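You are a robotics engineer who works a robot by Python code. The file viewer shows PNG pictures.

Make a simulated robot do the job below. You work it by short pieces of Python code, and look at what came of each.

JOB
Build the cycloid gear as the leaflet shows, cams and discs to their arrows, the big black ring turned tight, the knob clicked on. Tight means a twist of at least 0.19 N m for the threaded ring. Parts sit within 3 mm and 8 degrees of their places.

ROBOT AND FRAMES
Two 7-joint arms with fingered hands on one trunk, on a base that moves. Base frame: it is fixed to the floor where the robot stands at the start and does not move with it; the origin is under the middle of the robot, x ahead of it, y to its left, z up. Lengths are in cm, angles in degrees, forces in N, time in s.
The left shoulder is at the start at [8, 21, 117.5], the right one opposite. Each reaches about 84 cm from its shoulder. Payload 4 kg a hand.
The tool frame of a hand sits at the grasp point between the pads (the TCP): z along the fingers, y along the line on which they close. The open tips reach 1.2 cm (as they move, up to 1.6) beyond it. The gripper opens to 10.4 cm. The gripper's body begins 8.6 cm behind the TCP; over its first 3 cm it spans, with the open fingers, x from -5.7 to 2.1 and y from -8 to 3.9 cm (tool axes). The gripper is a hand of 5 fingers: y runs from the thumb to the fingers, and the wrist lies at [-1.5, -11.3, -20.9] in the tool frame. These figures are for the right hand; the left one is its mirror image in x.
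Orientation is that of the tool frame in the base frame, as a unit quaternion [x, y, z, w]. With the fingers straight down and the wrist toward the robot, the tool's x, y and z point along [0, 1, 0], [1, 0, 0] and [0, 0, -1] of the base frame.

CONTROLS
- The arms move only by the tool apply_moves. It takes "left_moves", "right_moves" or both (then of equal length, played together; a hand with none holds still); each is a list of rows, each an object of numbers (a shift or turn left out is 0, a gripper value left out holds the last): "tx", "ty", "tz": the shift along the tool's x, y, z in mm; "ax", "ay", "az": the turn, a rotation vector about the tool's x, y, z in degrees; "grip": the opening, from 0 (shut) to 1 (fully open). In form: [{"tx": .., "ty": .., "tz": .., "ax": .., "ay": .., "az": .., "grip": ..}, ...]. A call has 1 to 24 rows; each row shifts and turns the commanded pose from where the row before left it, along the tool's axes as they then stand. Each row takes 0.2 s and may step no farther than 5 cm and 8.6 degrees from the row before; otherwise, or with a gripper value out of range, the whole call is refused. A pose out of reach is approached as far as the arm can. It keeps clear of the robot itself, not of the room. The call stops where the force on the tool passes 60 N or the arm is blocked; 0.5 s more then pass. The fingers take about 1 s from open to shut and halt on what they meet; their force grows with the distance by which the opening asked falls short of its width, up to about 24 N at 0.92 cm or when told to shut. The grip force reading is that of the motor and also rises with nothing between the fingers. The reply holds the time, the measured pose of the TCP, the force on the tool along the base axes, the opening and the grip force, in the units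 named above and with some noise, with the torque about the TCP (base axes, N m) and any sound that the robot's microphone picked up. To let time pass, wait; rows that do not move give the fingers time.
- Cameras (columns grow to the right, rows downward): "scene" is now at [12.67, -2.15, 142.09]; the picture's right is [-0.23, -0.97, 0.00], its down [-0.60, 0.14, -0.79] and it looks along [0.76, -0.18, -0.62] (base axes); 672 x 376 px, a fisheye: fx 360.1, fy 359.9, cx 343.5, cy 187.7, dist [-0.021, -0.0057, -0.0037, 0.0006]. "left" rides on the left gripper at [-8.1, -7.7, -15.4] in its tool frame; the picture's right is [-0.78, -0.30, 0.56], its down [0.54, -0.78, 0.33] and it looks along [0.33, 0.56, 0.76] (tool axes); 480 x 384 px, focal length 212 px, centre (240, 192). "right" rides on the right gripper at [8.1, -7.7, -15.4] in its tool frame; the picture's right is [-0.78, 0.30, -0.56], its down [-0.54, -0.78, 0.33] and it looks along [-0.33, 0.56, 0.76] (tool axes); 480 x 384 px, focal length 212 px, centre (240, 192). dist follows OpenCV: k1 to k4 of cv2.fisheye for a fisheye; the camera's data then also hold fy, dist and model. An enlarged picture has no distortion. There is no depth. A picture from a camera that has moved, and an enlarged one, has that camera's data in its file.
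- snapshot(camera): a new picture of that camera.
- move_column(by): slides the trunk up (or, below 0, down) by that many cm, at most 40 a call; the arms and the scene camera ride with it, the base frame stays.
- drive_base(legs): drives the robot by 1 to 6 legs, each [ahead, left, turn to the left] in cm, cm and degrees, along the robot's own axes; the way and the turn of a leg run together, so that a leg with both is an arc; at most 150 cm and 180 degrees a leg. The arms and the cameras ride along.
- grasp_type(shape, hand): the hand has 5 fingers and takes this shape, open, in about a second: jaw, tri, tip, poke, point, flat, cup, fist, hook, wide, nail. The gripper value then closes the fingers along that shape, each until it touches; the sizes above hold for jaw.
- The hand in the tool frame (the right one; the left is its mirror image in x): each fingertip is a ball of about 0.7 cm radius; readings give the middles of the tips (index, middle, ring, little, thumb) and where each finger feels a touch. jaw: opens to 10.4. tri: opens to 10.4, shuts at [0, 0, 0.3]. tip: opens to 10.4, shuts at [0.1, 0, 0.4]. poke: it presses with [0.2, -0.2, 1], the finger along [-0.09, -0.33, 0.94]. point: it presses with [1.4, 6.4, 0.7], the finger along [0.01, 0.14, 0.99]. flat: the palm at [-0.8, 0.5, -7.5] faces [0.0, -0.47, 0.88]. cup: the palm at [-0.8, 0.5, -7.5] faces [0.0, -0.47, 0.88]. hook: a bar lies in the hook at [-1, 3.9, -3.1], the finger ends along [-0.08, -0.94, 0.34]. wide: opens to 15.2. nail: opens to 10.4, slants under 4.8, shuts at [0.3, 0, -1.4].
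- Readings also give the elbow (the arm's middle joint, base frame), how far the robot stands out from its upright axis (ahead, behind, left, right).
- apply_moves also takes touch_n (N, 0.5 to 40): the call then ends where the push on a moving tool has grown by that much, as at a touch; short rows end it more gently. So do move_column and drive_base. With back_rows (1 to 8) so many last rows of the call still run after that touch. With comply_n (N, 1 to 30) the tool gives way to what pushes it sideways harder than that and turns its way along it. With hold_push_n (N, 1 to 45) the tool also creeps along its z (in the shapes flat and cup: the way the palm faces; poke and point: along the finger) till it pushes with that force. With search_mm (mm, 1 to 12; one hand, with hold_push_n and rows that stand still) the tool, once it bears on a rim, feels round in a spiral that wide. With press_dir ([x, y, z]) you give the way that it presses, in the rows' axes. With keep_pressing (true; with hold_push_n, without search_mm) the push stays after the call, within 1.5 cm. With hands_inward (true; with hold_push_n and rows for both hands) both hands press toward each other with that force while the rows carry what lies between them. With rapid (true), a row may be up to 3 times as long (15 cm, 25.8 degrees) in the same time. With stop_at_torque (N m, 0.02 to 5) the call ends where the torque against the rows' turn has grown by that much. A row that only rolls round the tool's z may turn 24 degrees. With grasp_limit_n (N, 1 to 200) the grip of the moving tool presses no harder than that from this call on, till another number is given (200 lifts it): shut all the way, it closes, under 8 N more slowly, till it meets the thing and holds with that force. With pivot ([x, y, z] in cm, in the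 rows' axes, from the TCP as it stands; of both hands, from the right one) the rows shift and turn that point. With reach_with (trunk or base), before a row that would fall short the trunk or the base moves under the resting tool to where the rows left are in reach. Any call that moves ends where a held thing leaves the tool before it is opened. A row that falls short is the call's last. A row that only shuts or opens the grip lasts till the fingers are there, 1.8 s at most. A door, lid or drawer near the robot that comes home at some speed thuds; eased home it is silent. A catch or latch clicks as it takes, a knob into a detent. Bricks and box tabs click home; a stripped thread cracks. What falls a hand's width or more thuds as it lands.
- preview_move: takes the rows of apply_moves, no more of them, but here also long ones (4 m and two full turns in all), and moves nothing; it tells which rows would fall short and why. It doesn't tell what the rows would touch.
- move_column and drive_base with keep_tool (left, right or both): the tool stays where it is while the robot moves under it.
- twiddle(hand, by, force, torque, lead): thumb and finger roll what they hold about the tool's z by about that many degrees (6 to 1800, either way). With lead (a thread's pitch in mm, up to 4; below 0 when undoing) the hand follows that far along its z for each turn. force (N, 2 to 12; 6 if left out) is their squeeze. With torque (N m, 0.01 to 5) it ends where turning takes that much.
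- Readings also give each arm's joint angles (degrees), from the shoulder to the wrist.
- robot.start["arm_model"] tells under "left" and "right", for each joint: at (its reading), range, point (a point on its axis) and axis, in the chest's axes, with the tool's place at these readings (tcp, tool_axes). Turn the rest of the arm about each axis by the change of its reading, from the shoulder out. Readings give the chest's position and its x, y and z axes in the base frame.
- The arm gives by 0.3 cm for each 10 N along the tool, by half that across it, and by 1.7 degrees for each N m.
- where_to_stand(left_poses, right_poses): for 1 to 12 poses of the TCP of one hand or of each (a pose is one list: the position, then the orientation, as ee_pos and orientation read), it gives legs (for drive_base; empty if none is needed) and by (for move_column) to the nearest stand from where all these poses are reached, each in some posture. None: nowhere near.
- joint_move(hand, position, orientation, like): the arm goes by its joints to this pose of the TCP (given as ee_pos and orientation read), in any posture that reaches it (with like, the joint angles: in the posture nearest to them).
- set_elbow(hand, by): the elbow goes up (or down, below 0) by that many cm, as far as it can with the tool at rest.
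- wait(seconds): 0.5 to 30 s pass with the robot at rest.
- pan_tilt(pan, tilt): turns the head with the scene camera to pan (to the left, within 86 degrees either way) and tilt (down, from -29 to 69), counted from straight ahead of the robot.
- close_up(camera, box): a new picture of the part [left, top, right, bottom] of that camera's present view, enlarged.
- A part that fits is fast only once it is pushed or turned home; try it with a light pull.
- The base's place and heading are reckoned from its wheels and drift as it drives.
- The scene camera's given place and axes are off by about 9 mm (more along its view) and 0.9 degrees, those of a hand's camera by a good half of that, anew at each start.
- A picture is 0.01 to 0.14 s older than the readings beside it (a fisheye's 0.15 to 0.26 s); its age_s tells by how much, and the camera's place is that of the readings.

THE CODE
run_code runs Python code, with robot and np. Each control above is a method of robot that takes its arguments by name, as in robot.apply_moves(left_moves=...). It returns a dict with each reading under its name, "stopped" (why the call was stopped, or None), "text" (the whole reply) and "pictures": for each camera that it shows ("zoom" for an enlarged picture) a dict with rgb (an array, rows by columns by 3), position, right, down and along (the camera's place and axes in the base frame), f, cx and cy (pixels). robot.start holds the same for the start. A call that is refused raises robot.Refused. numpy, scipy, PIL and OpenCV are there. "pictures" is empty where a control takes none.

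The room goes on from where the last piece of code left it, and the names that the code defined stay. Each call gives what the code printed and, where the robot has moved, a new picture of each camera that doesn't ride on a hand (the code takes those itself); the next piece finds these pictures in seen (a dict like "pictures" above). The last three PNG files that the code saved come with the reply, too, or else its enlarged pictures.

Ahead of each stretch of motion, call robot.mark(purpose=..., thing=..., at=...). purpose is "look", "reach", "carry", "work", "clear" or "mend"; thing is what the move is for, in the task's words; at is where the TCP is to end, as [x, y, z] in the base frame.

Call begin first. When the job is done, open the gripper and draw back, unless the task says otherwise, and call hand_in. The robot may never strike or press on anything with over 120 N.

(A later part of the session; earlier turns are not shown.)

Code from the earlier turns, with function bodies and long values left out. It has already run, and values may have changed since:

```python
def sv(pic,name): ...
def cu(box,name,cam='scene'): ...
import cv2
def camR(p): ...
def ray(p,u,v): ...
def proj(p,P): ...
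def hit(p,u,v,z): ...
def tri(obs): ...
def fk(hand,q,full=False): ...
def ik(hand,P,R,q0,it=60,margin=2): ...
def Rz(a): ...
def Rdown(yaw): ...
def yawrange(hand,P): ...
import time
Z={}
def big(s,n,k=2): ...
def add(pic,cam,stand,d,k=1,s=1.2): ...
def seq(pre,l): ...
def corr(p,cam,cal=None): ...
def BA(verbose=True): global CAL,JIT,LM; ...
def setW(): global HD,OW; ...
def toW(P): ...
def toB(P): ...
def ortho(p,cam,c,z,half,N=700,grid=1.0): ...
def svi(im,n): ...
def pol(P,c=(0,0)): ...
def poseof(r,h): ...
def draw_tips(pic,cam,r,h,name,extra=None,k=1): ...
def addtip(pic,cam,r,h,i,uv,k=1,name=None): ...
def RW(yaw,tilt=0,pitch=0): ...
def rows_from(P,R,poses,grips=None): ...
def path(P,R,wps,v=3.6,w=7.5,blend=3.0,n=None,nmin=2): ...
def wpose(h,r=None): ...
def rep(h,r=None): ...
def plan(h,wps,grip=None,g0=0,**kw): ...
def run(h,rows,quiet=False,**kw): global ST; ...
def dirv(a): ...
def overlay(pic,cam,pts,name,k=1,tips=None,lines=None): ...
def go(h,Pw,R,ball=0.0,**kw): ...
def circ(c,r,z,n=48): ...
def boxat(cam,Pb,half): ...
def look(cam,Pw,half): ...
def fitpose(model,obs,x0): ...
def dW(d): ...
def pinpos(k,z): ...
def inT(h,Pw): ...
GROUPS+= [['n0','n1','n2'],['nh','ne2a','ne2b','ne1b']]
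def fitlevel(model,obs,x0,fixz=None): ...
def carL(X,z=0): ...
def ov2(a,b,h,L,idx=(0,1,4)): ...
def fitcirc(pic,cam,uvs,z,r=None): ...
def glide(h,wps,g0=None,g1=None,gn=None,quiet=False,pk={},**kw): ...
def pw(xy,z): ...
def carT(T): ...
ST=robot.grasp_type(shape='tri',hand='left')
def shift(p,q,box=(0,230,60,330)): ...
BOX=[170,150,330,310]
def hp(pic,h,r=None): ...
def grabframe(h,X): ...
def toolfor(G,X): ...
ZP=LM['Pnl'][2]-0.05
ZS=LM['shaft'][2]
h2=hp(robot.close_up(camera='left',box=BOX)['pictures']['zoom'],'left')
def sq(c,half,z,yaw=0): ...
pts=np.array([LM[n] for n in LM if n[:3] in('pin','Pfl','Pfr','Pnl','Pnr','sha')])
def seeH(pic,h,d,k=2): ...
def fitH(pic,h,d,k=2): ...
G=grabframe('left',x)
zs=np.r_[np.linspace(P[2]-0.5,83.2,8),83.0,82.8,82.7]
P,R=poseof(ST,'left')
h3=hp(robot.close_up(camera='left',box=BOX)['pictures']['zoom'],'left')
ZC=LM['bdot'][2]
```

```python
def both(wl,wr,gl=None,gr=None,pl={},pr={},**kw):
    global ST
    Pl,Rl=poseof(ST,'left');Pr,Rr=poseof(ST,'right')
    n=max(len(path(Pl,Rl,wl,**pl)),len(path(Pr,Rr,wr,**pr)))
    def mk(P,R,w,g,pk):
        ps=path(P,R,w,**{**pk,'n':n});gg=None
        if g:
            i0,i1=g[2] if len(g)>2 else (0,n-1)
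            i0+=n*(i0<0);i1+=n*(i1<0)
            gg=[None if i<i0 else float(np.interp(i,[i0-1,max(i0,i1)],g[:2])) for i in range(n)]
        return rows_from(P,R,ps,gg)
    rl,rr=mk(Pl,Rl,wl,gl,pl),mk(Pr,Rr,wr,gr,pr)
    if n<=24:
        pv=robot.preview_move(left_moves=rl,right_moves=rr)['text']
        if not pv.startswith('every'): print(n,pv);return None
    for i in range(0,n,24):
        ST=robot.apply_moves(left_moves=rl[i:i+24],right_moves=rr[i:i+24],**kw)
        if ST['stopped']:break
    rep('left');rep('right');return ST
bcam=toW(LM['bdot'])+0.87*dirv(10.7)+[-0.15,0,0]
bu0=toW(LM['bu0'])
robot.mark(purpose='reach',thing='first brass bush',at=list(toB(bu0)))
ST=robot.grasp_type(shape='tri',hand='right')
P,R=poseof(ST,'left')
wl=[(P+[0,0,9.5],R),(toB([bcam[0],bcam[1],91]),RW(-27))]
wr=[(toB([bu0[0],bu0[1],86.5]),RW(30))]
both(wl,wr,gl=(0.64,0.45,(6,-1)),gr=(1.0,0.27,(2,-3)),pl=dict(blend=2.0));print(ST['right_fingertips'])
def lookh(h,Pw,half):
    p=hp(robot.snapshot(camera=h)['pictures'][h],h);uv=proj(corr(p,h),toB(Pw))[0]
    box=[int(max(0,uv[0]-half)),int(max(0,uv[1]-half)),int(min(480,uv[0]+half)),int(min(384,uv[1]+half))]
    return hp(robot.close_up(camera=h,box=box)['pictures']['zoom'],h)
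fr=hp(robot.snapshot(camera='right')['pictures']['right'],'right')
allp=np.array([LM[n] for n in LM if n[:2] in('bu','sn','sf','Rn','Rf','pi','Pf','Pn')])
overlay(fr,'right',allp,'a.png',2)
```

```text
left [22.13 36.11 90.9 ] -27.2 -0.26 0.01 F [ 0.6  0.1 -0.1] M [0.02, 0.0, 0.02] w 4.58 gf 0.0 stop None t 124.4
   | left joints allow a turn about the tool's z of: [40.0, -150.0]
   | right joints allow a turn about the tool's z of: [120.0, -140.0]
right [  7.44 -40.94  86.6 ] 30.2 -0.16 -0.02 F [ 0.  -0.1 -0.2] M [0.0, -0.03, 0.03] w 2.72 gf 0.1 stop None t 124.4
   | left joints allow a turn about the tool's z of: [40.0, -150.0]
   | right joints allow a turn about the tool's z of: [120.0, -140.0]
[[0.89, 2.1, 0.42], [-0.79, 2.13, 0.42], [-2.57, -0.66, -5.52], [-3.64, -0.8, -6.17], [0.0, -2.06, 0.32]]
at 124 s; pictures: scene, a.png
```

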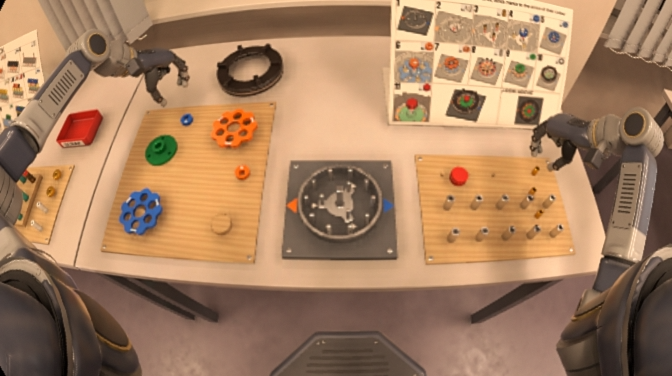

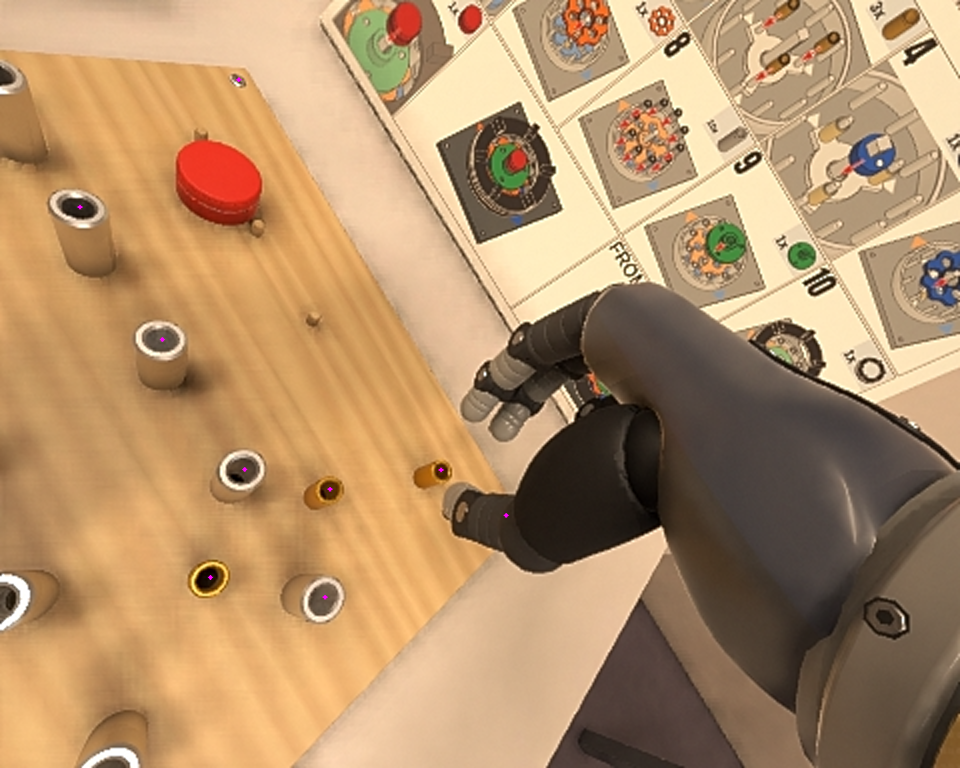

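```python
a=hp(robot.close_up(camera='right',box=[80,170,280,330])['pictures']['zoom'],'right')
overlay(a,'right',allp,'a.png',2,'right')
b=look('scene',bu0+[-2,0,1],32);overlay(b,'scene',allp,'b.png',1,'right')
c=cu([296,158,386,246],'c.png');overlay(c,'scene',pts,'c.png',1,None,carL(np.array([0,0,ZP+.6,90])))
```

```text
c.png 6.96 times; it has an f, cx and cy of its own 2506.8 353.8 233.9
at 124 s; pictures: a.png, b.png, c.png
```

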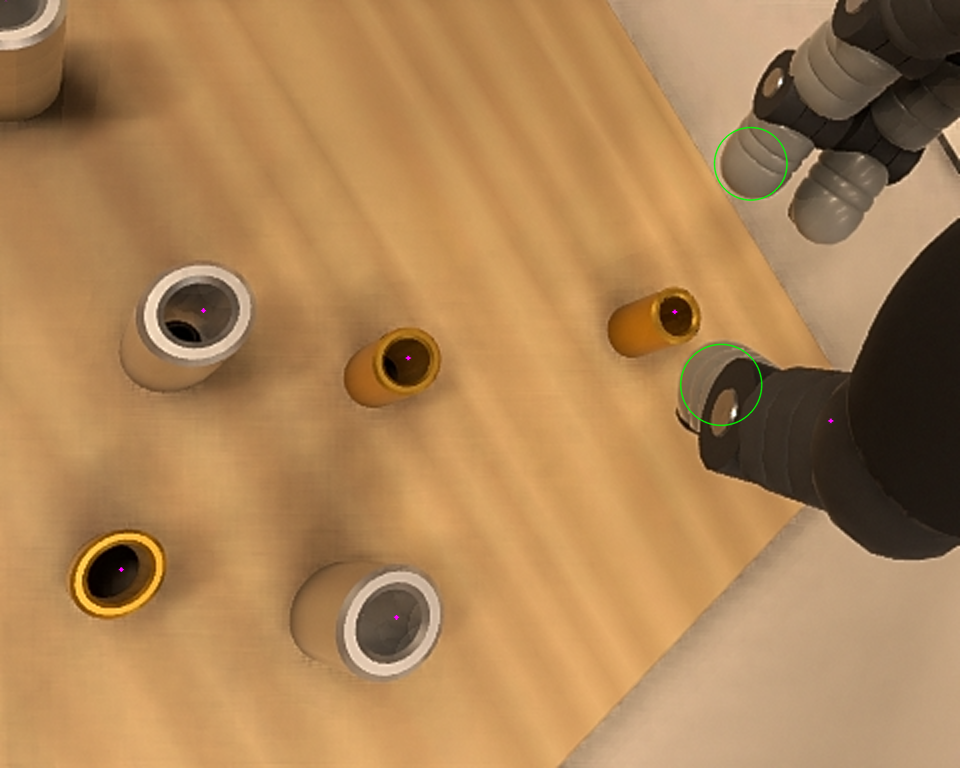

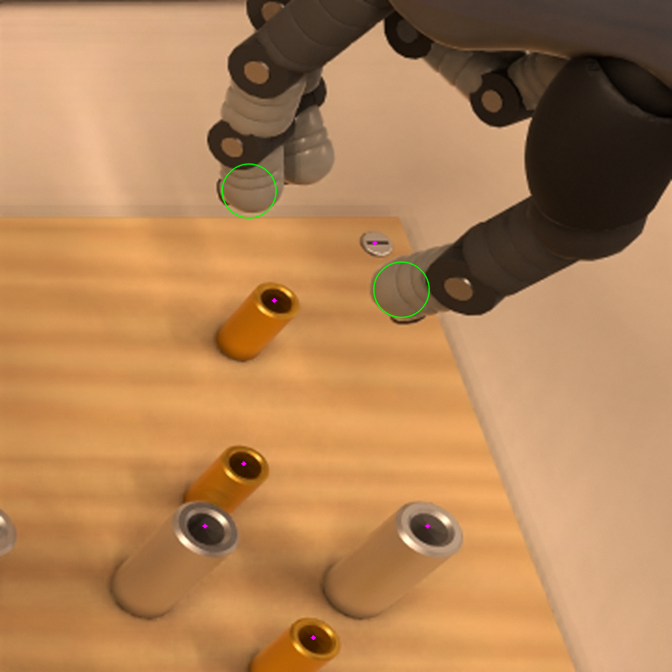

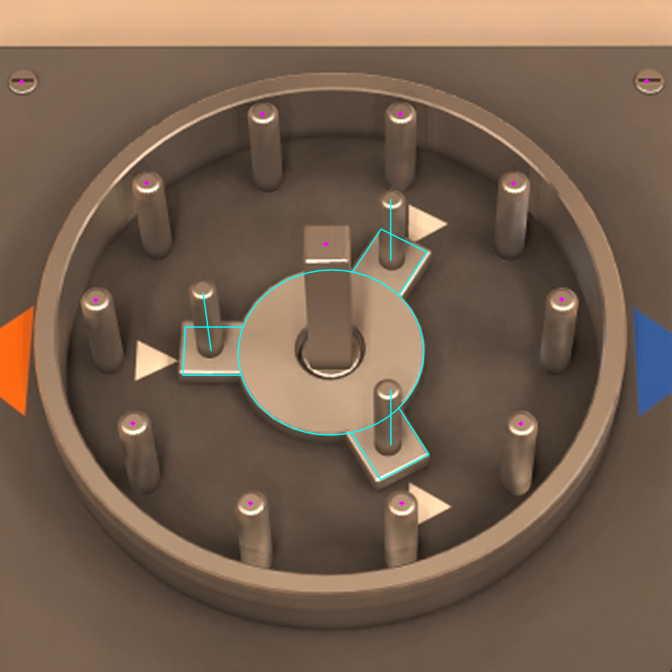

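```python
add(a,'right',1,dict(sf3=(198,313),bu1=(407,360),bu0=(676,312),bu2=(117,574),sf4=(391,621)),k=2,s=1.5)
add(fr,'right',1,dict(sf1=(79,207),sf2=(161,340),Rfl=(238,80)),k=2,s=1.5)
add(b,'scene',1,dict(bu0=(275,300),bu1=(245,465),sf3=(207,528),sf4=(429,528),bu2=(315,638),Rfr=(376,244)),s=1.2)
addtip(a,'right',ST,'right',0,(752,163),2);addtip(a,'right',ST,'right',4,(720,384),2);addtip(b,'scene',ST,'right',0,(250,188));addtip(b,'scene',ST,'right',4,(401,289))
add(h2,'left',1,dict(pin1=(640,126),pin2=(767,205),pin3=(826,380),pin4=(764,578),pin5=(612,680),Pnl=(328,728),Lnr=(182,720),odot=(188,180)),k=2,s=2)
add(h3,'left',1,dict(pin1=(439,6),pin2=(572,80),pin3=(628,300),pin4=(540,565),pin5=(363,703),Pnl=(111,753),k2=(400,150),k1=(355,489)),k=2,s=2)
add(c,'scene',1,dict(k0=(202,290),k2=(392,200),k1=(388,389),shaft=(327,244),pin0=(263,113),pin3=(562,299),pin6=(251,503),pin8=(95,299)),s=1.2)
GROUPS.append(['k0','k1','k2'])
for k_,an in enumerate((90,-150,-30)):LM['k%d'%k_]=toB(3.1*dirv(an)+[0,0,85.1])
sd=BA();setW();print(OW,HD)
for n in('k0','k1','k2','pin0','shaft','Pnl','bu0','bu1','bu2','sf0','sf4','Rfr'):print(n,toW(LM[n]),sd[n])
HM={n:toW(LM[n]) for n in LM if n[:3] in('pin','Pfl','Pfr','Pnl','Pnr','sha') or n in('k0','k1','k2')}
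bu0=toW(LM['bu0']);bu1=toW(LM['bu1']);sf4=toW(LM['sf4'])
overlay(a,'right',None,'a.png',2,None,[circ(bu0,.55,bu0[2]),circ(bu0,.55,bu0[2]-2.2),circ(bu1,.55,bu1[2]),circ(bu1,.35,bu1[2]),circ(bu1,.55,bu1[2]-2.2),circ(sf4,.8,sf4[2]),circ(sf4,.43,sf4[2]),circ(sf4,.8,sf4[2]-3.5)])
```

```text
rms 0.3930271865152571 drift [ 0.05 -0.05  0.11]
scene [ 0.1  -0.01 -0.72  0.15 -0.26  1.13] [0.11 0.11 0.07 0.09 0.08 0.06]
left [ 0.14  0.49  0.45  0.01 -0.24 -0.84] [0.05 0.05 0.05 0.09 0.08 0.07]
right [ 0.05  0.18  0.35 -0.57  0.01  0.24] [0.09 0.09 0.09 0.13 0.14 0.11]
[82.68 -4.61  0.  ] -15.039482791933928
k0 [ 0.1   3.15 85.1 ] [0.06 0.05 0.06]
k1 [-2.65 -1.47 85.1 ] [0.04 0.05 0.06]
k2 [ 2.72 -1.58 85.1 ] [0.05 0.04 0.06]
pin0 [ 5.51  1.79 84.8 ] [0.05 0.04 0.05]
shaft [-0.04 -0.01 87.66] [0.09 0.04 0.13]
Pnl [-8.66  8.74 81.47] [0.04 0.05 0.05]
bu0 [  7.62 -41.05  82.92] [0.07 0.07 0.07]
bu1 [  2.54 -38.8   82.92] [0.06 0.07 0.07]
bu2 [ -2.44 -39.1   82.92] [0.06 0.07 0.07]
sf0 [ -0.01 -19.98  84.27] [0.07 0.06 0.06]
sf4 [ -0.05 -41.91  84.27] [0.06 0.07 0.06]
Rfr [ 10.98 -45.97  80.69] [0.07 0.08 0.04]
at 124 s; pictures: a.png
```

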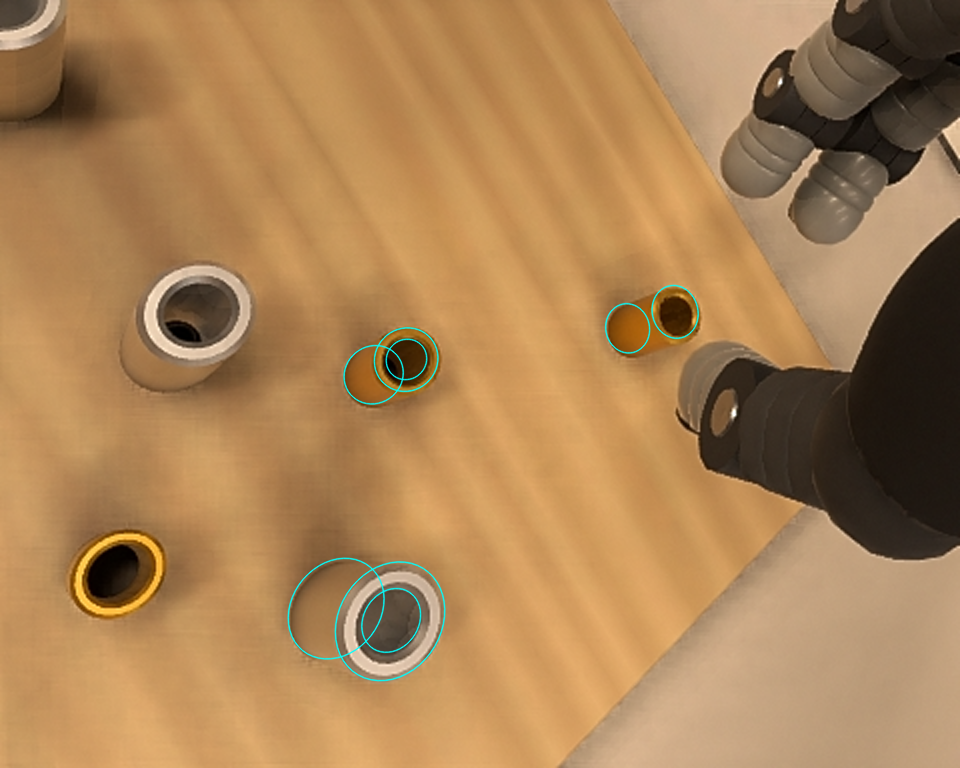

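```python
def pickpose(Pw,yaw,off,ball=0.38):
    R=RW(yaw);return (toB(Pw)-R@np.array([off[0],off[1],ball]),R)
tg=pickpose([bu0[0],bu0[1],82.3],30,(0.03,0.14))
robot.mark(purpose='reach',thing='first brass bush',at=list(tg[0]))
glide('right',[tg],0.27,0.21,pk=dict(v=1.3));print(ST['right_fingertips'],inT('right',bu0))
a=lookh('right',bu0-[0,0,1],40);b=look('scene',bu0,22)
def tube(c,r,z0,z1): return [circ(c,r,z0),circ(c,r,z1)]
ov2(a,b,'right',tube(bu0,.55,bu0[2],bu0[2]-2.2))
```

```text
right [  7.42 -41.22  82.76] 29.67 -0.05 -0.25 F [-0.3 -0.2  0.6] M [-0.02, -0.02, -0.01] w 2.23 gf 0.0 stop None t 126.1
   | right joints allow a turn about the tool's z of: [130.0, -140.0]
[[0.9, 1.83, 0.44], [-0.87, 1.82, 0.35], [-2.57, -0.66, -5.52], [-3.64, -0.83, -6.1], [0.0, -1.89, 0.29]] [ 0.05  0.26 -0.16]
at 126 s; pictures: scene, a.png, b.png
```

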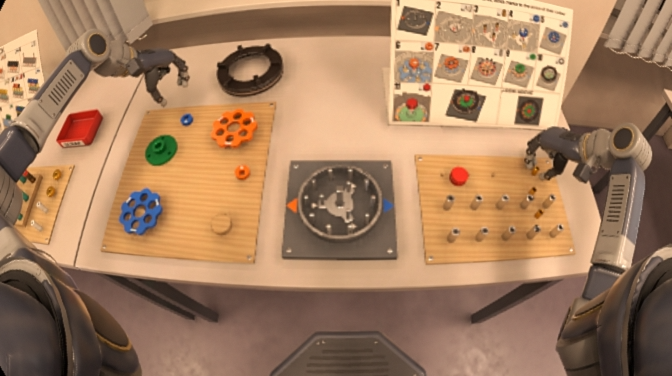

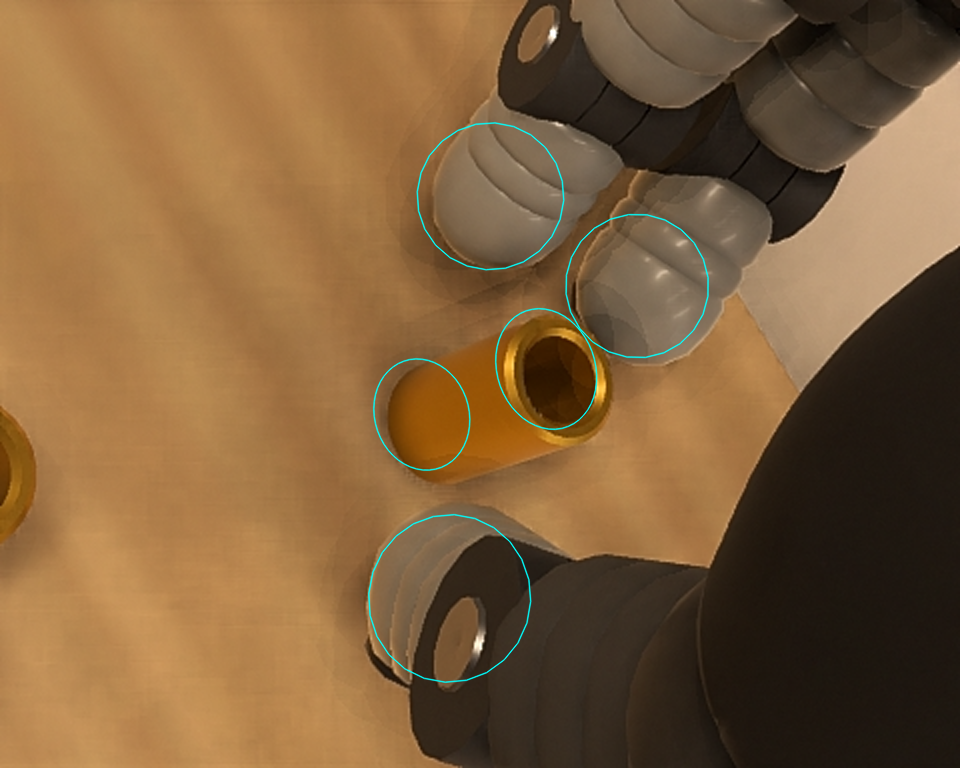

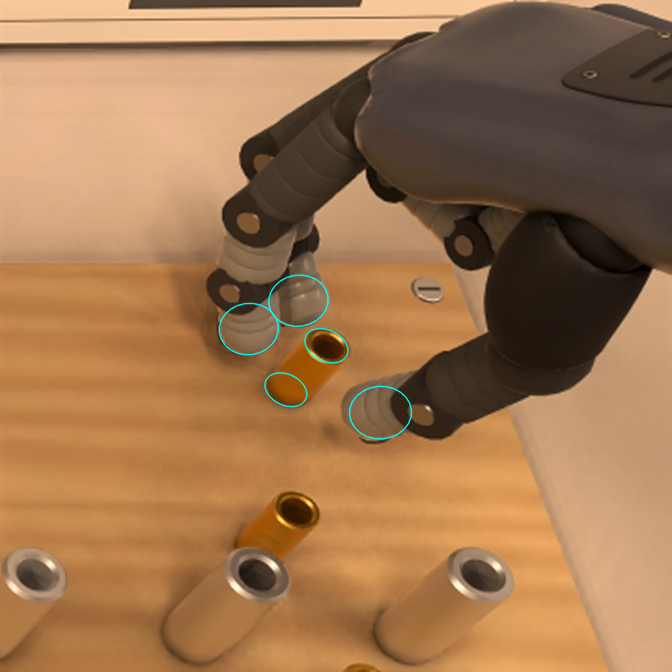

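```python
BOXR=[205,195,275,265]
def hz(h,box=BOXR): return hp(robot.close_up(camera=h,box=box)['pictures']['zoom'],h)
p0=hz('right')
run('right',[dict(grip=0.0)],grasp_limit_n=6);print(ST['right_fingertips'])
p1=hz('right');b=look('scene',bu0,22)
big(p0,'c.png');ov2(p1,b,'right',tube(bu0,.55,bu0[2],bu0[2]-2.2),idx=())
```

```text
right [  7.41 -41.23  82.78] 29.67 -0.05 -0.25 F [0.6 0.3 0.7] M [0.0, -0.05, -0.01] w 0.34 gf 5.9 stop None t 127.6
   | left_mean force: [-0.16, -0.23, 0.19]
   | right_mean force: [-0.1, 0.01, 0.24]
   | right_touch: [[0.4, 0.33, 0.36], [-0.62, 0.66, 0.32], -, -, [-0.1, -0.4, 0.35]]
   | right joints allow a turn about the tool's z of: [130.0, -140.0]
[[0.84, 0.5, 0.36], [-0.93, 0.94, 0.41], [-2.44, -0.67, -5.99], [-3.61, -0.87, -6.55], [0.19, -0.98, 0.31]]
at 128 s; pictures: scene, c.png, a.png, b.png
```

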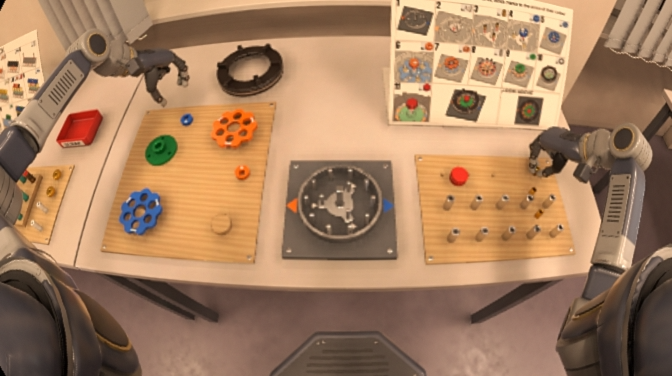

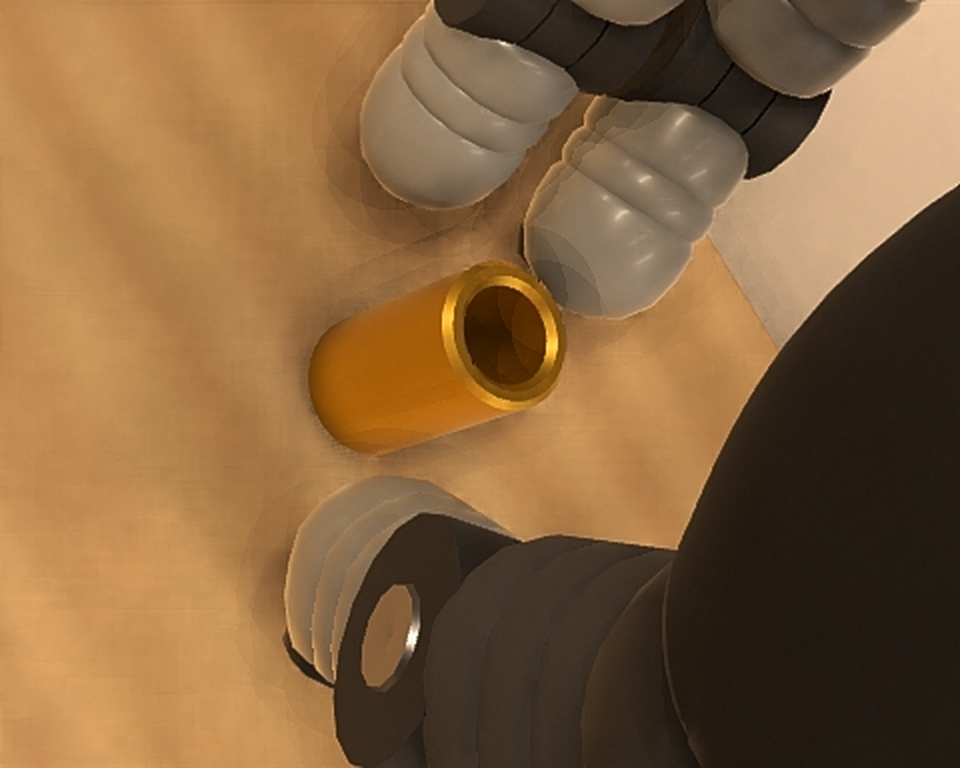

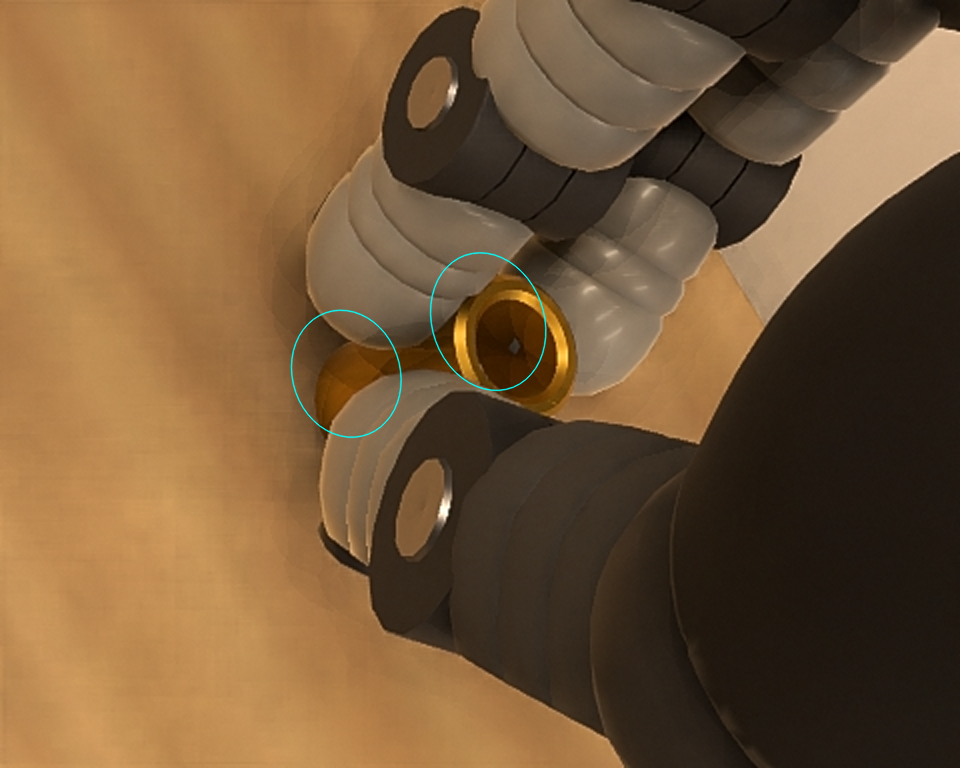

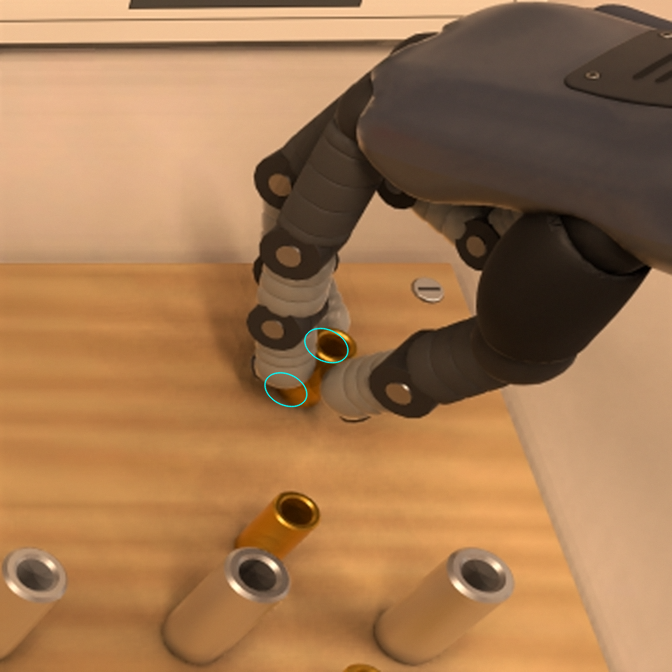

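```python
def toolpt(pic,h,uv,ztool,k=2):
    """point on the camera ray with the given tool z, in tool coordinates"""
    P,R=poseof(ST,h);q=corr(pic,h);o=(q['position']-P)@R;d=ray(q,uv[0]/k,uv[1]/k)@R
    return o+d*(ztool-o[2])/d[2]
zt=inT('right',bu0)[2]
print(toolpt(p0,'right',(503,336),zt),toolpt(p0,'right',(362,388),zt+2.2))
top=toolpt(p1,'right',(515,345),zt);bot=toolpt(p1,'right',(369,399),zt+2.2);print(top,bot)
X,e=tri([(corr(p1,'right'),515/2,345/2),(corr(b,'scene'),333,347)]);print(inT('right',toW(X)),e)
k2=HM['k2'];Rg=RW(30)
tg=(toB(k2+[0,0,0.55])-Rg@bot,Rg)
robot.mark(purpose='carry',thing='first brass bush',at=list(tg[0]-[0,0,2.2]))
P,R=poseof(ST,'right')
glide('right',[(P+[0,0,5.5],R),(tg[0]+dW([0,-3,2.2]),Rg),tg],pk=dict(v=3.4,blend=2.5));print(ST['right_fingertips'])
p2=hz('right',[170,160,310,300]);p3=hz('right');b=look('scene',k2+[0,0,1],22)
hpts=toB(np.array(list(HM.values())))
P,R=poseof(ST,'right');bw=toW(P+R@bot);tw=toW(P+R@top);print(bw)
overlay(p2,'right',hpts,'c.png',2);ov2(p3,b,'right',[circ(bw,.55,bw[2]),circ(tw,.55,tw[2]),circ(k2,.25,k2[2])],idx=())
```

```text
[-0.09  0.22 -0.14] [-0.11  0.23  2.06]
[-0.23  0.21 -0.14] [-0.22  0.17  2.06]
[-0.27  0.23  0.01] [0.06, 0.06]
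right [ 2.5  -1.31 87.84] 30.15 0.19 0.43 F [ 0.  -1.   0.5] M [0.01, -0.03, 0.04] w 0.3 gf 4.2 stop None t 131.3
   | right_touch: [[0.25, 0.42, 0.37], [-0.62, 0.59, 0.38], -, -, [-0.02, -0.38, 0.35]]
   | right joints allow a turn about the tool's z of: [50.0, -210.0]
[[0.82, 0.54, 0.37], [-0.93, 0.94, 0.41], [-2.49, -0.5, -6.31], [-3.6, -0.58, -6.79], [0.19, -0.98, 0.31]]
[ 2.77 -1.4  85.78]
at 131 s; pictures: scene, c.png, a.png, b.png
```

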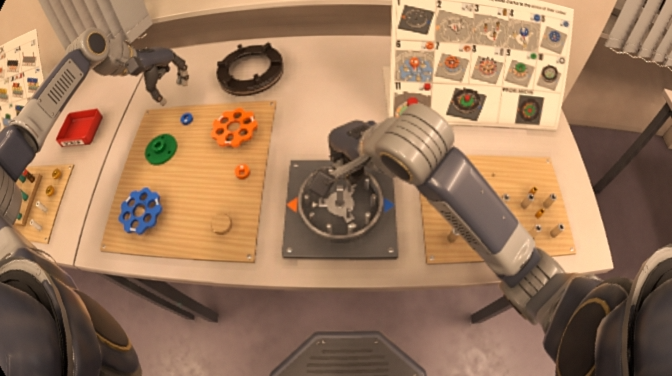

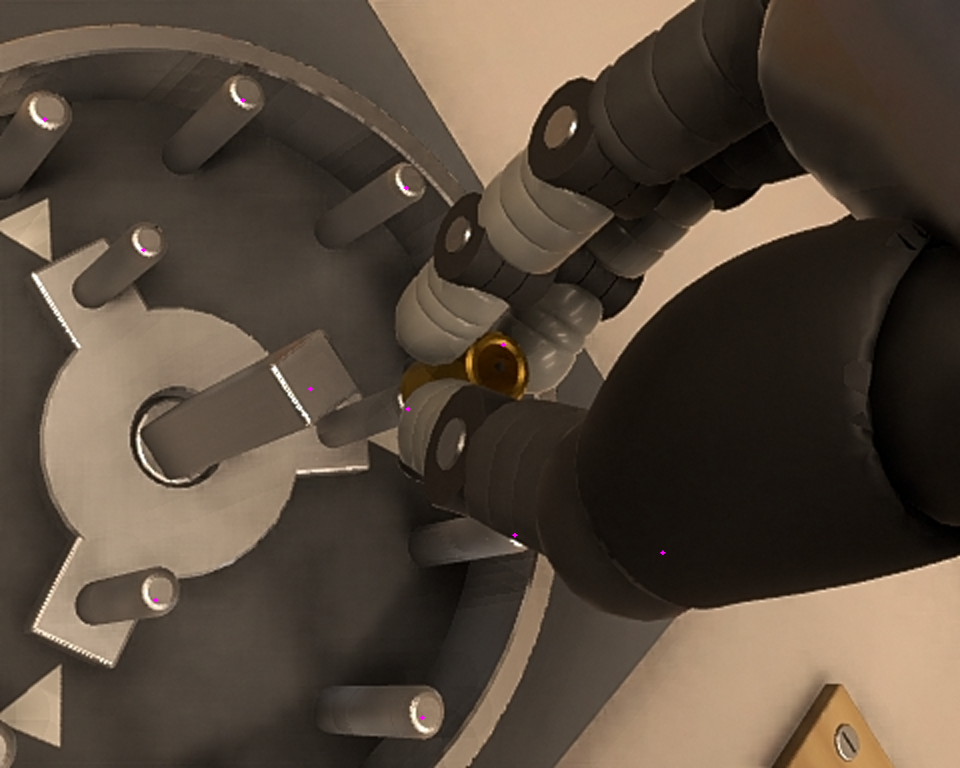

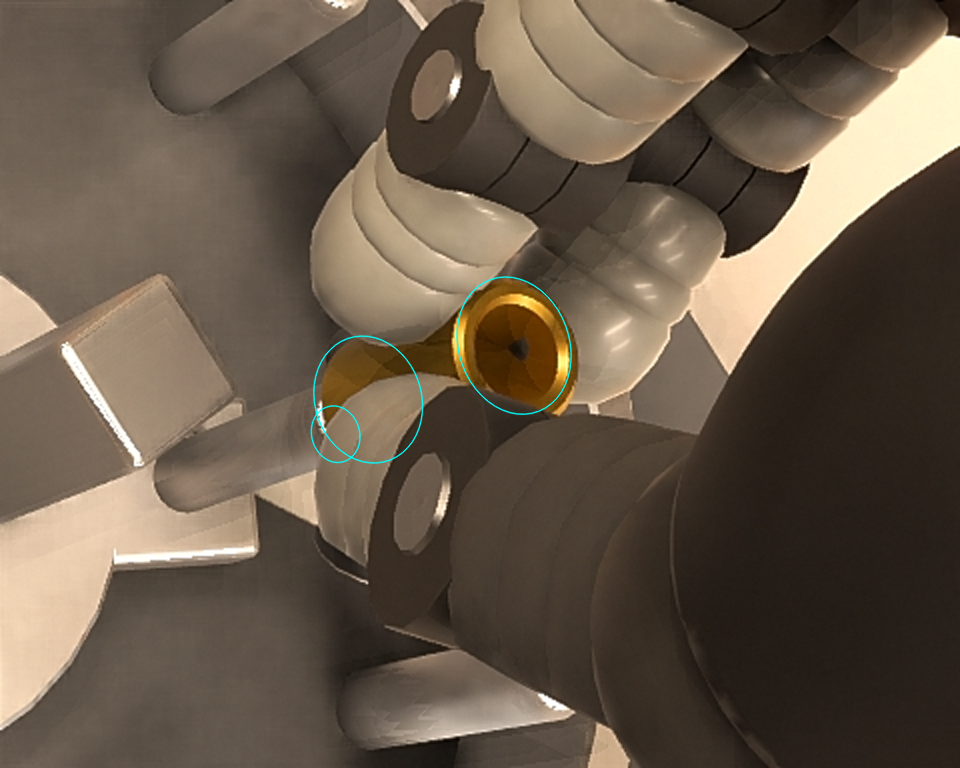

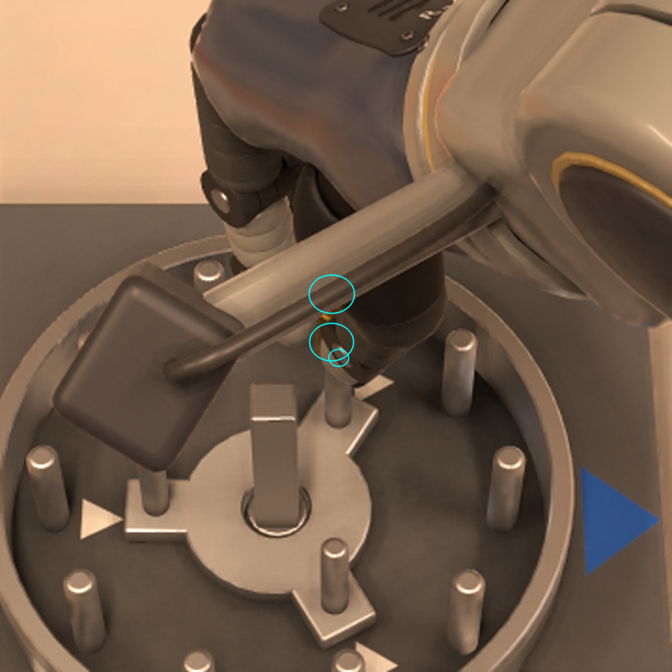

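```python
from scipy.optimize import minimize
from scipy.ndimage import map_coordinates
dHm,e=fitH(p2,'right',dict(pin8=(45,109),pin9=(244,92),pin0=(407,179),k0=(146,240),k1=(158,592),shaft=(316,379),pin4=(425,712),Pnr=(846,741)));print('manual',dHm,e)
def gradim(pic,s=1.0):
    g=np.sqrt(np.asarray(pic['rgb'],np.float32)+8)
    g=cv2.GaussianBlur(g,(0,0),s);return cv2.Sobel(g,cv2.CV_32F,1,0,ksize=3)/8,cv2.Sobel(g,cv2.CV_32F,0,1,ksize=3)/8
def ring_pts(c,r,z,n,a0=0,a1=360):
    t=np.radians(np.linspace(a0,a1,n,endpoint=False));return np.c_[c[0]+r*np.cos(t),c[1]+r*np.sin(t),np.full(n,z)],np.c_[-np.sin(t),np.cos(t),np.zeros(n)]
def seg_pts(A,B,n):
    A,B=np.array(A,float),np.array(B,float);t=(np.arange(n)+.5)/n;return A+np.outer(t,B-A),np.tile((B-A)/np.linalg.norm(B-A),(n,1))
def sil_pts(c,r,z0,z1,cam,n):
    d=np.asarray(c)[:2]-cam[:2];nn=np.array([-d[1],d[0]])/np.linalg.norm(d);o=[seg_pts([*(c[:2]+s*r*nn),z0],[*(c[:2]+s*r*nn),z1],n) for s in(-1,1)]
    return np.vstack([x[0] for x in o]),np.vstack([x[1] for x in o])
def cat(l): return np.vstack([x[0] for x in l]),np.vstack([x[1] for x in l])
def escore(q,GX,X,Tn,clip=0.5):
    uv=proj(q,toB(X));u2=proj(q,toB(X+0.02*Tn))-uv;u2/=np.linalg.norm(u2,axis=1)[:,None]+1e-9
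    co=[uv[:,1]-.5,uv[:,0]-.5];s=0
    for c in range(3):
        s=s+(map_coordinates(GX[0][...,c],co,order=1)*-u2[:,1]+map_coordinates(GX[1][...,c],co,order=1)*u2[:,0])**2
    s=np.sqrt(s/3);return clip*np.tanh(s/clip)
def handmask(h,q,X):
    """True where the point is not hidden by the hand (rough capsules in the tool frame)"""
    P,R=poseof(ST,h);o=(q['position']-P)@R;Xt=(toB(X)-P)@R;m=1 if h=='right' else -1
    tp=np.array(ST[h+'_fingertips']);caps=[(tp[0],np.array([m*1.2,tp[0][1]*.55+2,-3.8]),.95),(np.array([m*1.2,tp[0][1]*.55+2,-3.8]),np.array([m*1.2,2,-8]),1.1),(tp[1],np.array([-m*.8,tp[1][1]*.55+2,-3.8]),1.0),(tp[4],np.array([0,tp[4][1]*.6-1.8,-1.9]),1.1),(np.array([0,tp[4][1]*.6-1.8,-1.9]),np.array([0,-3.8,-6.5]),1.5),(np.array([0,-3.5,-5.5]),np.array([0,-3.5,-9]),2.2),(np.array([-m*2.7,3,-4]),np.array([-m*2.7,-1,-5]),1.5),(np.array([0,2,-8]),np.array([0,-6,-14]),2.6),(np.array([-m*2.5,2,-7]),np.array([-m*2.5,-6,-14]),3)]
    d=Xt-o;d/=np.linalg.norm(d,axis=1)[:,None];ok=np.ones(len(X),bool)
    for A,B,r in caps:
        for t in np.linspace(0,1,7):
            c=A+t*(B-A)-o;ok&=np.linalg.norm(np.cross(c,d),axis=1)>r
    return ok
def efit(pic,h,X,Tn,c=(0,0),rng=0.35,free=(1,1,1,1),prior=(0,0,.08,.004),show=None,mask=True):
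    q=corr(pic,h);H,W=pic['rgb'].shape[:2];uv=proj(q,toB(X))
    ok=(uv[:,0]>8)&(uv[:,0]<W-8)&(uv[:,1]>8)&(uv[:,1]<H-8)
    if mask and h!='scene': ok&=handmask(h,q,X)
    X,Tn=X[ok],Tn[ok];c=np.r_[c[0],c[1],0];free=np.array(free)
    ppc=q['f']/np.linalg.norm(toB(X.mean(0))-q['position'])
    def mv(x): return (X-c)@Rz(x[3]).T+c+x[:3],Tn@Rz(x[3]).T
    G1=gradim(pic,max(1.0,0.045*ppc));best=max(((escore(q,G1,*mv([u,v,0,0])).mean(),u,v) for u in np.arange(-rng,rng+.01,.05) for v in np.arange(-rng,rng+.01,.05)))
    G2=gradim(pic,max(0.8,0.025*ppc))
    f=lambda x:-escore(q,G2,*mv(x*free)).mean()+np.sum(np.array(prior)*x**2)+1e-3*np.sum((x*(1-free))**2)
    x0=np.array([best[1],best[2],0,0]);s=minimize(f,x0,method='Nelder-Mead',options=dict(initial_simplex=np.vstack([x0,x0+np.diag([.04,.04,.06,.5])]),xatol=2e-3,fatol=1e-5))
    x=s.x*free
    if show:
        im=cv2.resize(np.ascontiguousarray(pic['rgb']),None,fx=2,fy=2,interpolation=cv2.INTER_CUBIC) if h!='scene' else np.ascontiguousarray(pic['rgb']).copy();k=im.shape[0]/H
        for u,v in proj(q,toB(mv(x)[0]))*k: cv2.circle(im,(int(u*16-8),int(v*16-8)),12,(0,255,255),-1,cv2.LINE_AA,4)
        svi(im,show)
    return x,round(-s.fun,3),len(X)
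# find the housing's own edge sizes with the hand-read offset
q=corr(p2,'right');G2=gradim(p2,0.8);cam=toW(q['position'])
def sc(l):
    X,Tn=cat(l);uv=proj(q,toB(X));ok=handmask('right',q,X)&(uv.min(1)>5)&(uv[:,0]<475)&(uv[:,1]<379);return escore(q,G2,X[ok]@Rz(dHm[3]).T+dHm[:3],Tn[ok]).mean()
pn=[HM['pin%d'%i] for i in range(10)];kn=[HM['k%d'%i] for i in range(3)]
print('top',[(round(r,2),round(sc([ring_pts(p_,r,p_[2],16) for p_ in pn]),2)) for r in np.arange(.2,.42,.025)])
print('sil',[(round(r,2),round(sc([sil_pts(p_,r,83,84.6,cam,8) for p_ in pn]),2)) for r in np.arange(.3,.47,.02)])
print('ksil',[(round(r,2),round(sc([sil_pts(p_,r,83.2,84.9,cam,8) for p_ in kn]),2)) for r in np.arange(.24,.4,.02)])
print('ktop',[(round(r,2),round(sc([ring_pts(p_,r,p_[2],16) for p_ in kn]),2)) for r in np.arange(.15,.35,.025)])
qs=corr(c,'scene');Gs=gradim(c,1.0)
tab=sorted([(round(escore(qs,Gs,*ring_pts((0,0),r,z,120)).mean()+sc([ring_pts((0,0),r,z,120)]),3),round(r,2),round(z,2)) for r in np.arange(6.5,7.5,.03) for z in np.arange(83.3,84.2,.05)],reverse=True);print(tab[:14])
```

```text
manual [ 3.7  -0.25 -2.57 40.01] 2.3308822277924444
top [(np.float64(0.2), np.float64(0.11)), (np.float64(0.22), np.float64(0.11)), (np.float64(0.25), np.float64(0.11)), (np.float64(0.28), np.float64(0.11)), (np.float64(0.3), np.float64(0.1)), (np.float64(0.32), np.float64(0.09)), (np.float64(0.35), np.float64(0.08)), (np.float64(0.38), np.float64(0.08)), (np.float64(0.4), np.float64(0.08))]
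sil [(np.float64(0.3), np.float64(0.08)), (np.float64(0.32), np.float64(0.08)), (np.float64(0.34), np.float64(0.08)), (np.float64(0.36), np.float64(0.08)), (np.float64(0.38), np.float64(0.08)), (np.float64(0.4), np.float64(0.08)), (np.float64(0.42), np.float64(0.08)), (np.float64(0.44), np.float64(0.08)), (np.float64(0.46), np.float64(0.09))]
ksil [(np.float64(0.24), np.float64(0.1)), (np.float64(0.26), np.float64(0.1)), (np.float64(0.28), np.float64(0.1)), (np.float64(0.3), np.float64(0.1)), (np.float64(0.32), np.float64(0.09)), (np.float64(0.34), np.float64(0.09)), (np.float64(0.36), np.float64(0.09)), (np.float64(0.38), np.float64(0.09)), (np.float64(0.4), np.float64(0.08))]
ktop [(np.float64(0.15), np.float64(0.04)), (np.float64(0.18), np.float64(0.04)), (np.float64(0.2), np.float64(0.04)), (np.float64(0.22), np.float64(0.04)), (np.float64(0.25), np.float64(0.03)), (np.float64(0.27), np.float64(0.03)), (np.float64(0.3), np.float64(0.03)), (np.float64(0.32), np.float64(0.05))]
[(np.float64(0.549), np.float64(6.92), np.float64(83.7)), (np.float64(0.545), np.float64(6.92), np.float64(83.75)), (np.float64(0.535), np.float64(6.92), np.float64(83.8)), (np.float64(0.534), np.float64(6.89), np.float64(83.75)), (np.float64(0.52), np.float64(6.89), np.float64(83.8)), (np.float64(0.506), np.float64(6.95), np.float64(83.75)), (np.float64(0.499), np.float64(6.95), np.float64(83.7)), (np.float64(0.497), np.float64(6.92), np.float64(83.65)), (np.float64(0.497), np.float64(6.89), np.float64(83.7)), (np.float64(0.496), np.float64(6.95), np.float64(83.9)), (np.float64(0.494), np.float64(6.89), np.float64(83.85)), (np.float64(0.474), np.float64(6.95), np.float64(83.85)), (np.float64(0.473), np.float64(7.46), np.float64(83.8)), (np.float64(0.467), np.float64(7.46), np.float64(83.85))]
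at 131 s; pictures: none, as the robot has not moved
```

```python
def autolabel(pic,h,uvs,k=2,model=None):
    model=model or HM;N=list(model);pr=proj(corr(pic,h),toB(np.array([model[n] for n in N])))*k
    return {N[int(np.argmin(np.linalg.norm(pr-np.array(uv),axis=1)))]:uv for uv in uvs}
d=autolabel(p2,'right',[(45,109),(244,92),(407,179),(146,240),(158,592),(316,379),(425,712),(846,741)]);print(d)
dHm,e=fitH(p2,'right',d);print('manual',dHm,e)
f2=lambda l:' '.join('%.3f:%.2f'%x for x in l)
print('top',f2([(r,sc([ring_pts(p_,r,p_[2],16) for p_ in pn])) for r in np.arange(.2,.42,.025)]))
print('sil',f2([(r,sc([sil_pts(p_,r,83,84.6,cam,8) for p_ in pn])) for r in np.arange(.3,.47,.02)]))
print('ksil',f2([(r,sc([sil_pts(p_,r,83.2,84.9,cam,8) for p_ in kn])) for r in np.arange(.24,.4,.02)]))
print('ktop',f2([(r,sc([ring_pts(p_,r,p_[2],16) for p_ in kn])) for r in np.arange(.15,.35,.025)]))
for rr in((6.7,7.1),(7.2,7.7)):
    tab=sorted([(round(escore(qs,Gs,*ring_pts((0,0),r,z,120)).mean()+sc([ring_pts((0,0),r,z,120)]),3),round(r,2),round(z,2)) for r in np.arange(*rr,.02) for z in np.arange(83.3,84.2,.05)],reverse=True);print(np.array(tab[:5]).tolist())
```

```text
{'pin8': (45, 109), 'pin9': (244, 92), 'pin0': (407, 179), 'k0': (146, 240), 'k1': (158, 592), 'shaft': (316, 379), 'pin3': (425, 712), 'Pfr': (846, 741)}
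manual [-0.85  0.03  2.03 -5.78] 0.9722739995283076
top 0.200:0.10 0.225:0.10 0.250:0.11 0.275:0.11 0.300:0.11 0.325:0.09 0.350:0.08 0.375:0.07 0.400:0.07
sil 0.300:0.10 0.320:0.10 0.340:0.11 0.360:0.11 0.380:0.11 0.400:0.11 0.420:0.12 0.440:0.12 0.460:0.13
ksil 0.240:0.14 0.260:0.16 0.280:0.17 0.300:0.15 0.320:0.15 0.340:0.16 0.360:0.16 0.380:0.16 0.400:0.16
ktop 0.150:0.09 0.175:0.07 0.200:0.06 0.225:0.07 0.250:0.08 0.275:0.09 0.300:0.08 0.325:0.09
[[0.707, 6.92, 83.75], [0.693, 6.94, 83.75], [0.69, 6.9, 83.8], [0.68, 6.92, 83.8], [0.672, 6.94, 83.7]]
[[0.424, 7.46, 83.8], [0.416, 7.46, 83.85], [0.407, 7.48, 83.8], [0.406, 7.44, 83.85], [0.402, 7.46, 83.75]]
at 131 s; pictures: none, as the robot has not moved
```

```python
d.pop('Pfr');dHm,e=fitH(p2,'right',d);print('manual',dHm,e)
print('top',f2([(r,sc([ring_pts(p_,r,p_[2],16) for p_ in pn])) for r in np.arange(.2,.42,.025)]))
print('sil',f2([(r,sc([sil_pts(p_,r,83,84.6,cam,8) for p_ in pn])) for r in np.arange(.3,.47,.02)]))
print('ksil',f2([(r,sc([sil_pts(p_,r,83.2,84.9,cam,8) for p_ in kn])) for r in np.arange(.24,.4,.02)]))
print('ktop',f2([(r,sc([ring_pts(p_,r,p_[2],16) for p_ in kn])) for r in np.arange(.15,.35,.025)]))
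for rr in((6.7,7.1),(7.2,7.7)):
    tab=sorted([(round(escore(qs,Gs,*ring_pts((0,0),r,z,120)).mean()+sc([ring_pts((0,0),r,z,120)]),3),round(r,2),round(z,2)) for r in np.arange(*rr,.02) for z in np.arange(83.3,84.2,.05)],reverse=True);print(np.array(tab[:5]).tolist())
```

```text
manual [0.03 0.11 0.17 0.07] 0.01988226046801755
top 0.200:0.28 0.225:0.29 0.250:0.34 0.275:0.36 0.300:0.41 0.325:0.43 0.350:0.42 0.375:0.38 0.400:0.30
sil 0.300:0.15 0.320:0.19 0.340:0.22 0.360:0.25 0.380:0.29 0.400:0.34 0.420:0.35 0.440:0.32 0.460:0.26
ksil 0.240:0.11 0.260:0.13 0.280:0.14 0.300:0.21 0.320:0.31 0.340:0.36 0.360:0.35 0.380:0.30 0.400:0.22
ktop 0.150:0.23 0.175:0.29 0.200:0.39 0.225:0.43 0.250:0.45 0.275:0.38 0.300:0.28 0.325:0.25
[[0.875, 6.92, 83.75], [0.86, 6.94, 83.75], [0.86, 6.9, 83.8], [0.845, 6.94, 83.7], [0.845, 6.92, 83.8]]
[[0.67, 7.44, 83.8], [0.669, 7.46, 83.75], [0.654, 7.46, 83.8], [0.641, 7.48, 83.75], [0.613, 7.48, 83.7]]
at 131 s; pictures: none, as the robot has not moved
```

```python
def hous_edges(h,pic,stage,done=()):
    cam=toW(corr(pic,h)['position']);l=[]
    zlo={'carrier':82.6,'blue':83.6,'orange':84.1}[stage]
    for i,p_ in enumerate(pn):
        if i in done: continue
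        l+=[ring_pts(p_,.315,p_[2],16)]
        l+=[sil_pts(p_,.41,max(zlo,83.9),84.6,cam,5)]
    for p_ in kn: l+=[ring_pts(p_,.24,p_[2],14),sil_pts(p_,.34,84.45,85.0,cam,4)]
    a0=np.degrees(np.arctan2(cam[1],cam[0]))
    l+=[ring_pts((0,0),6.92,83.77,90),ring_pts((0,0),7.46,83.77,90)]
    hs=.52;zs=HM['shaft'][2];cs=[(hs,hs),(hs,-hs),(-hs,-hs),(-hs,hs)]
    l+=[seg_pts([*cs[i],zs],[*cs[(i+1)%4],zs],6) for i in range(4)]
    return cat(l)
t=time.time();print(efit(p2,'right',*hous_edges('right',p2,'carrier'),show='a.png'),time.time()-t)
p4=hz('right',[130,120,330,330]);print(efit(p4,'right',*hous_edges('right',p4,'carrier'),show='b.png'))
bot2=toolpt(p3,'right',(372,401),bot[2]);print(bot,bot2)
```

```text
(array([ 0.05,  0.09,  0.14, -0.18]), np.float64(0.405), 214) 1.152940273284912
(array([ 0.07,  0.08,  0.11, -0.12]), np.float64(0.445), 394)
[-0.22  0.17  2.06] [-0.26  0.17  2.06]
at 131 s; pictures: a.png, b.png
```

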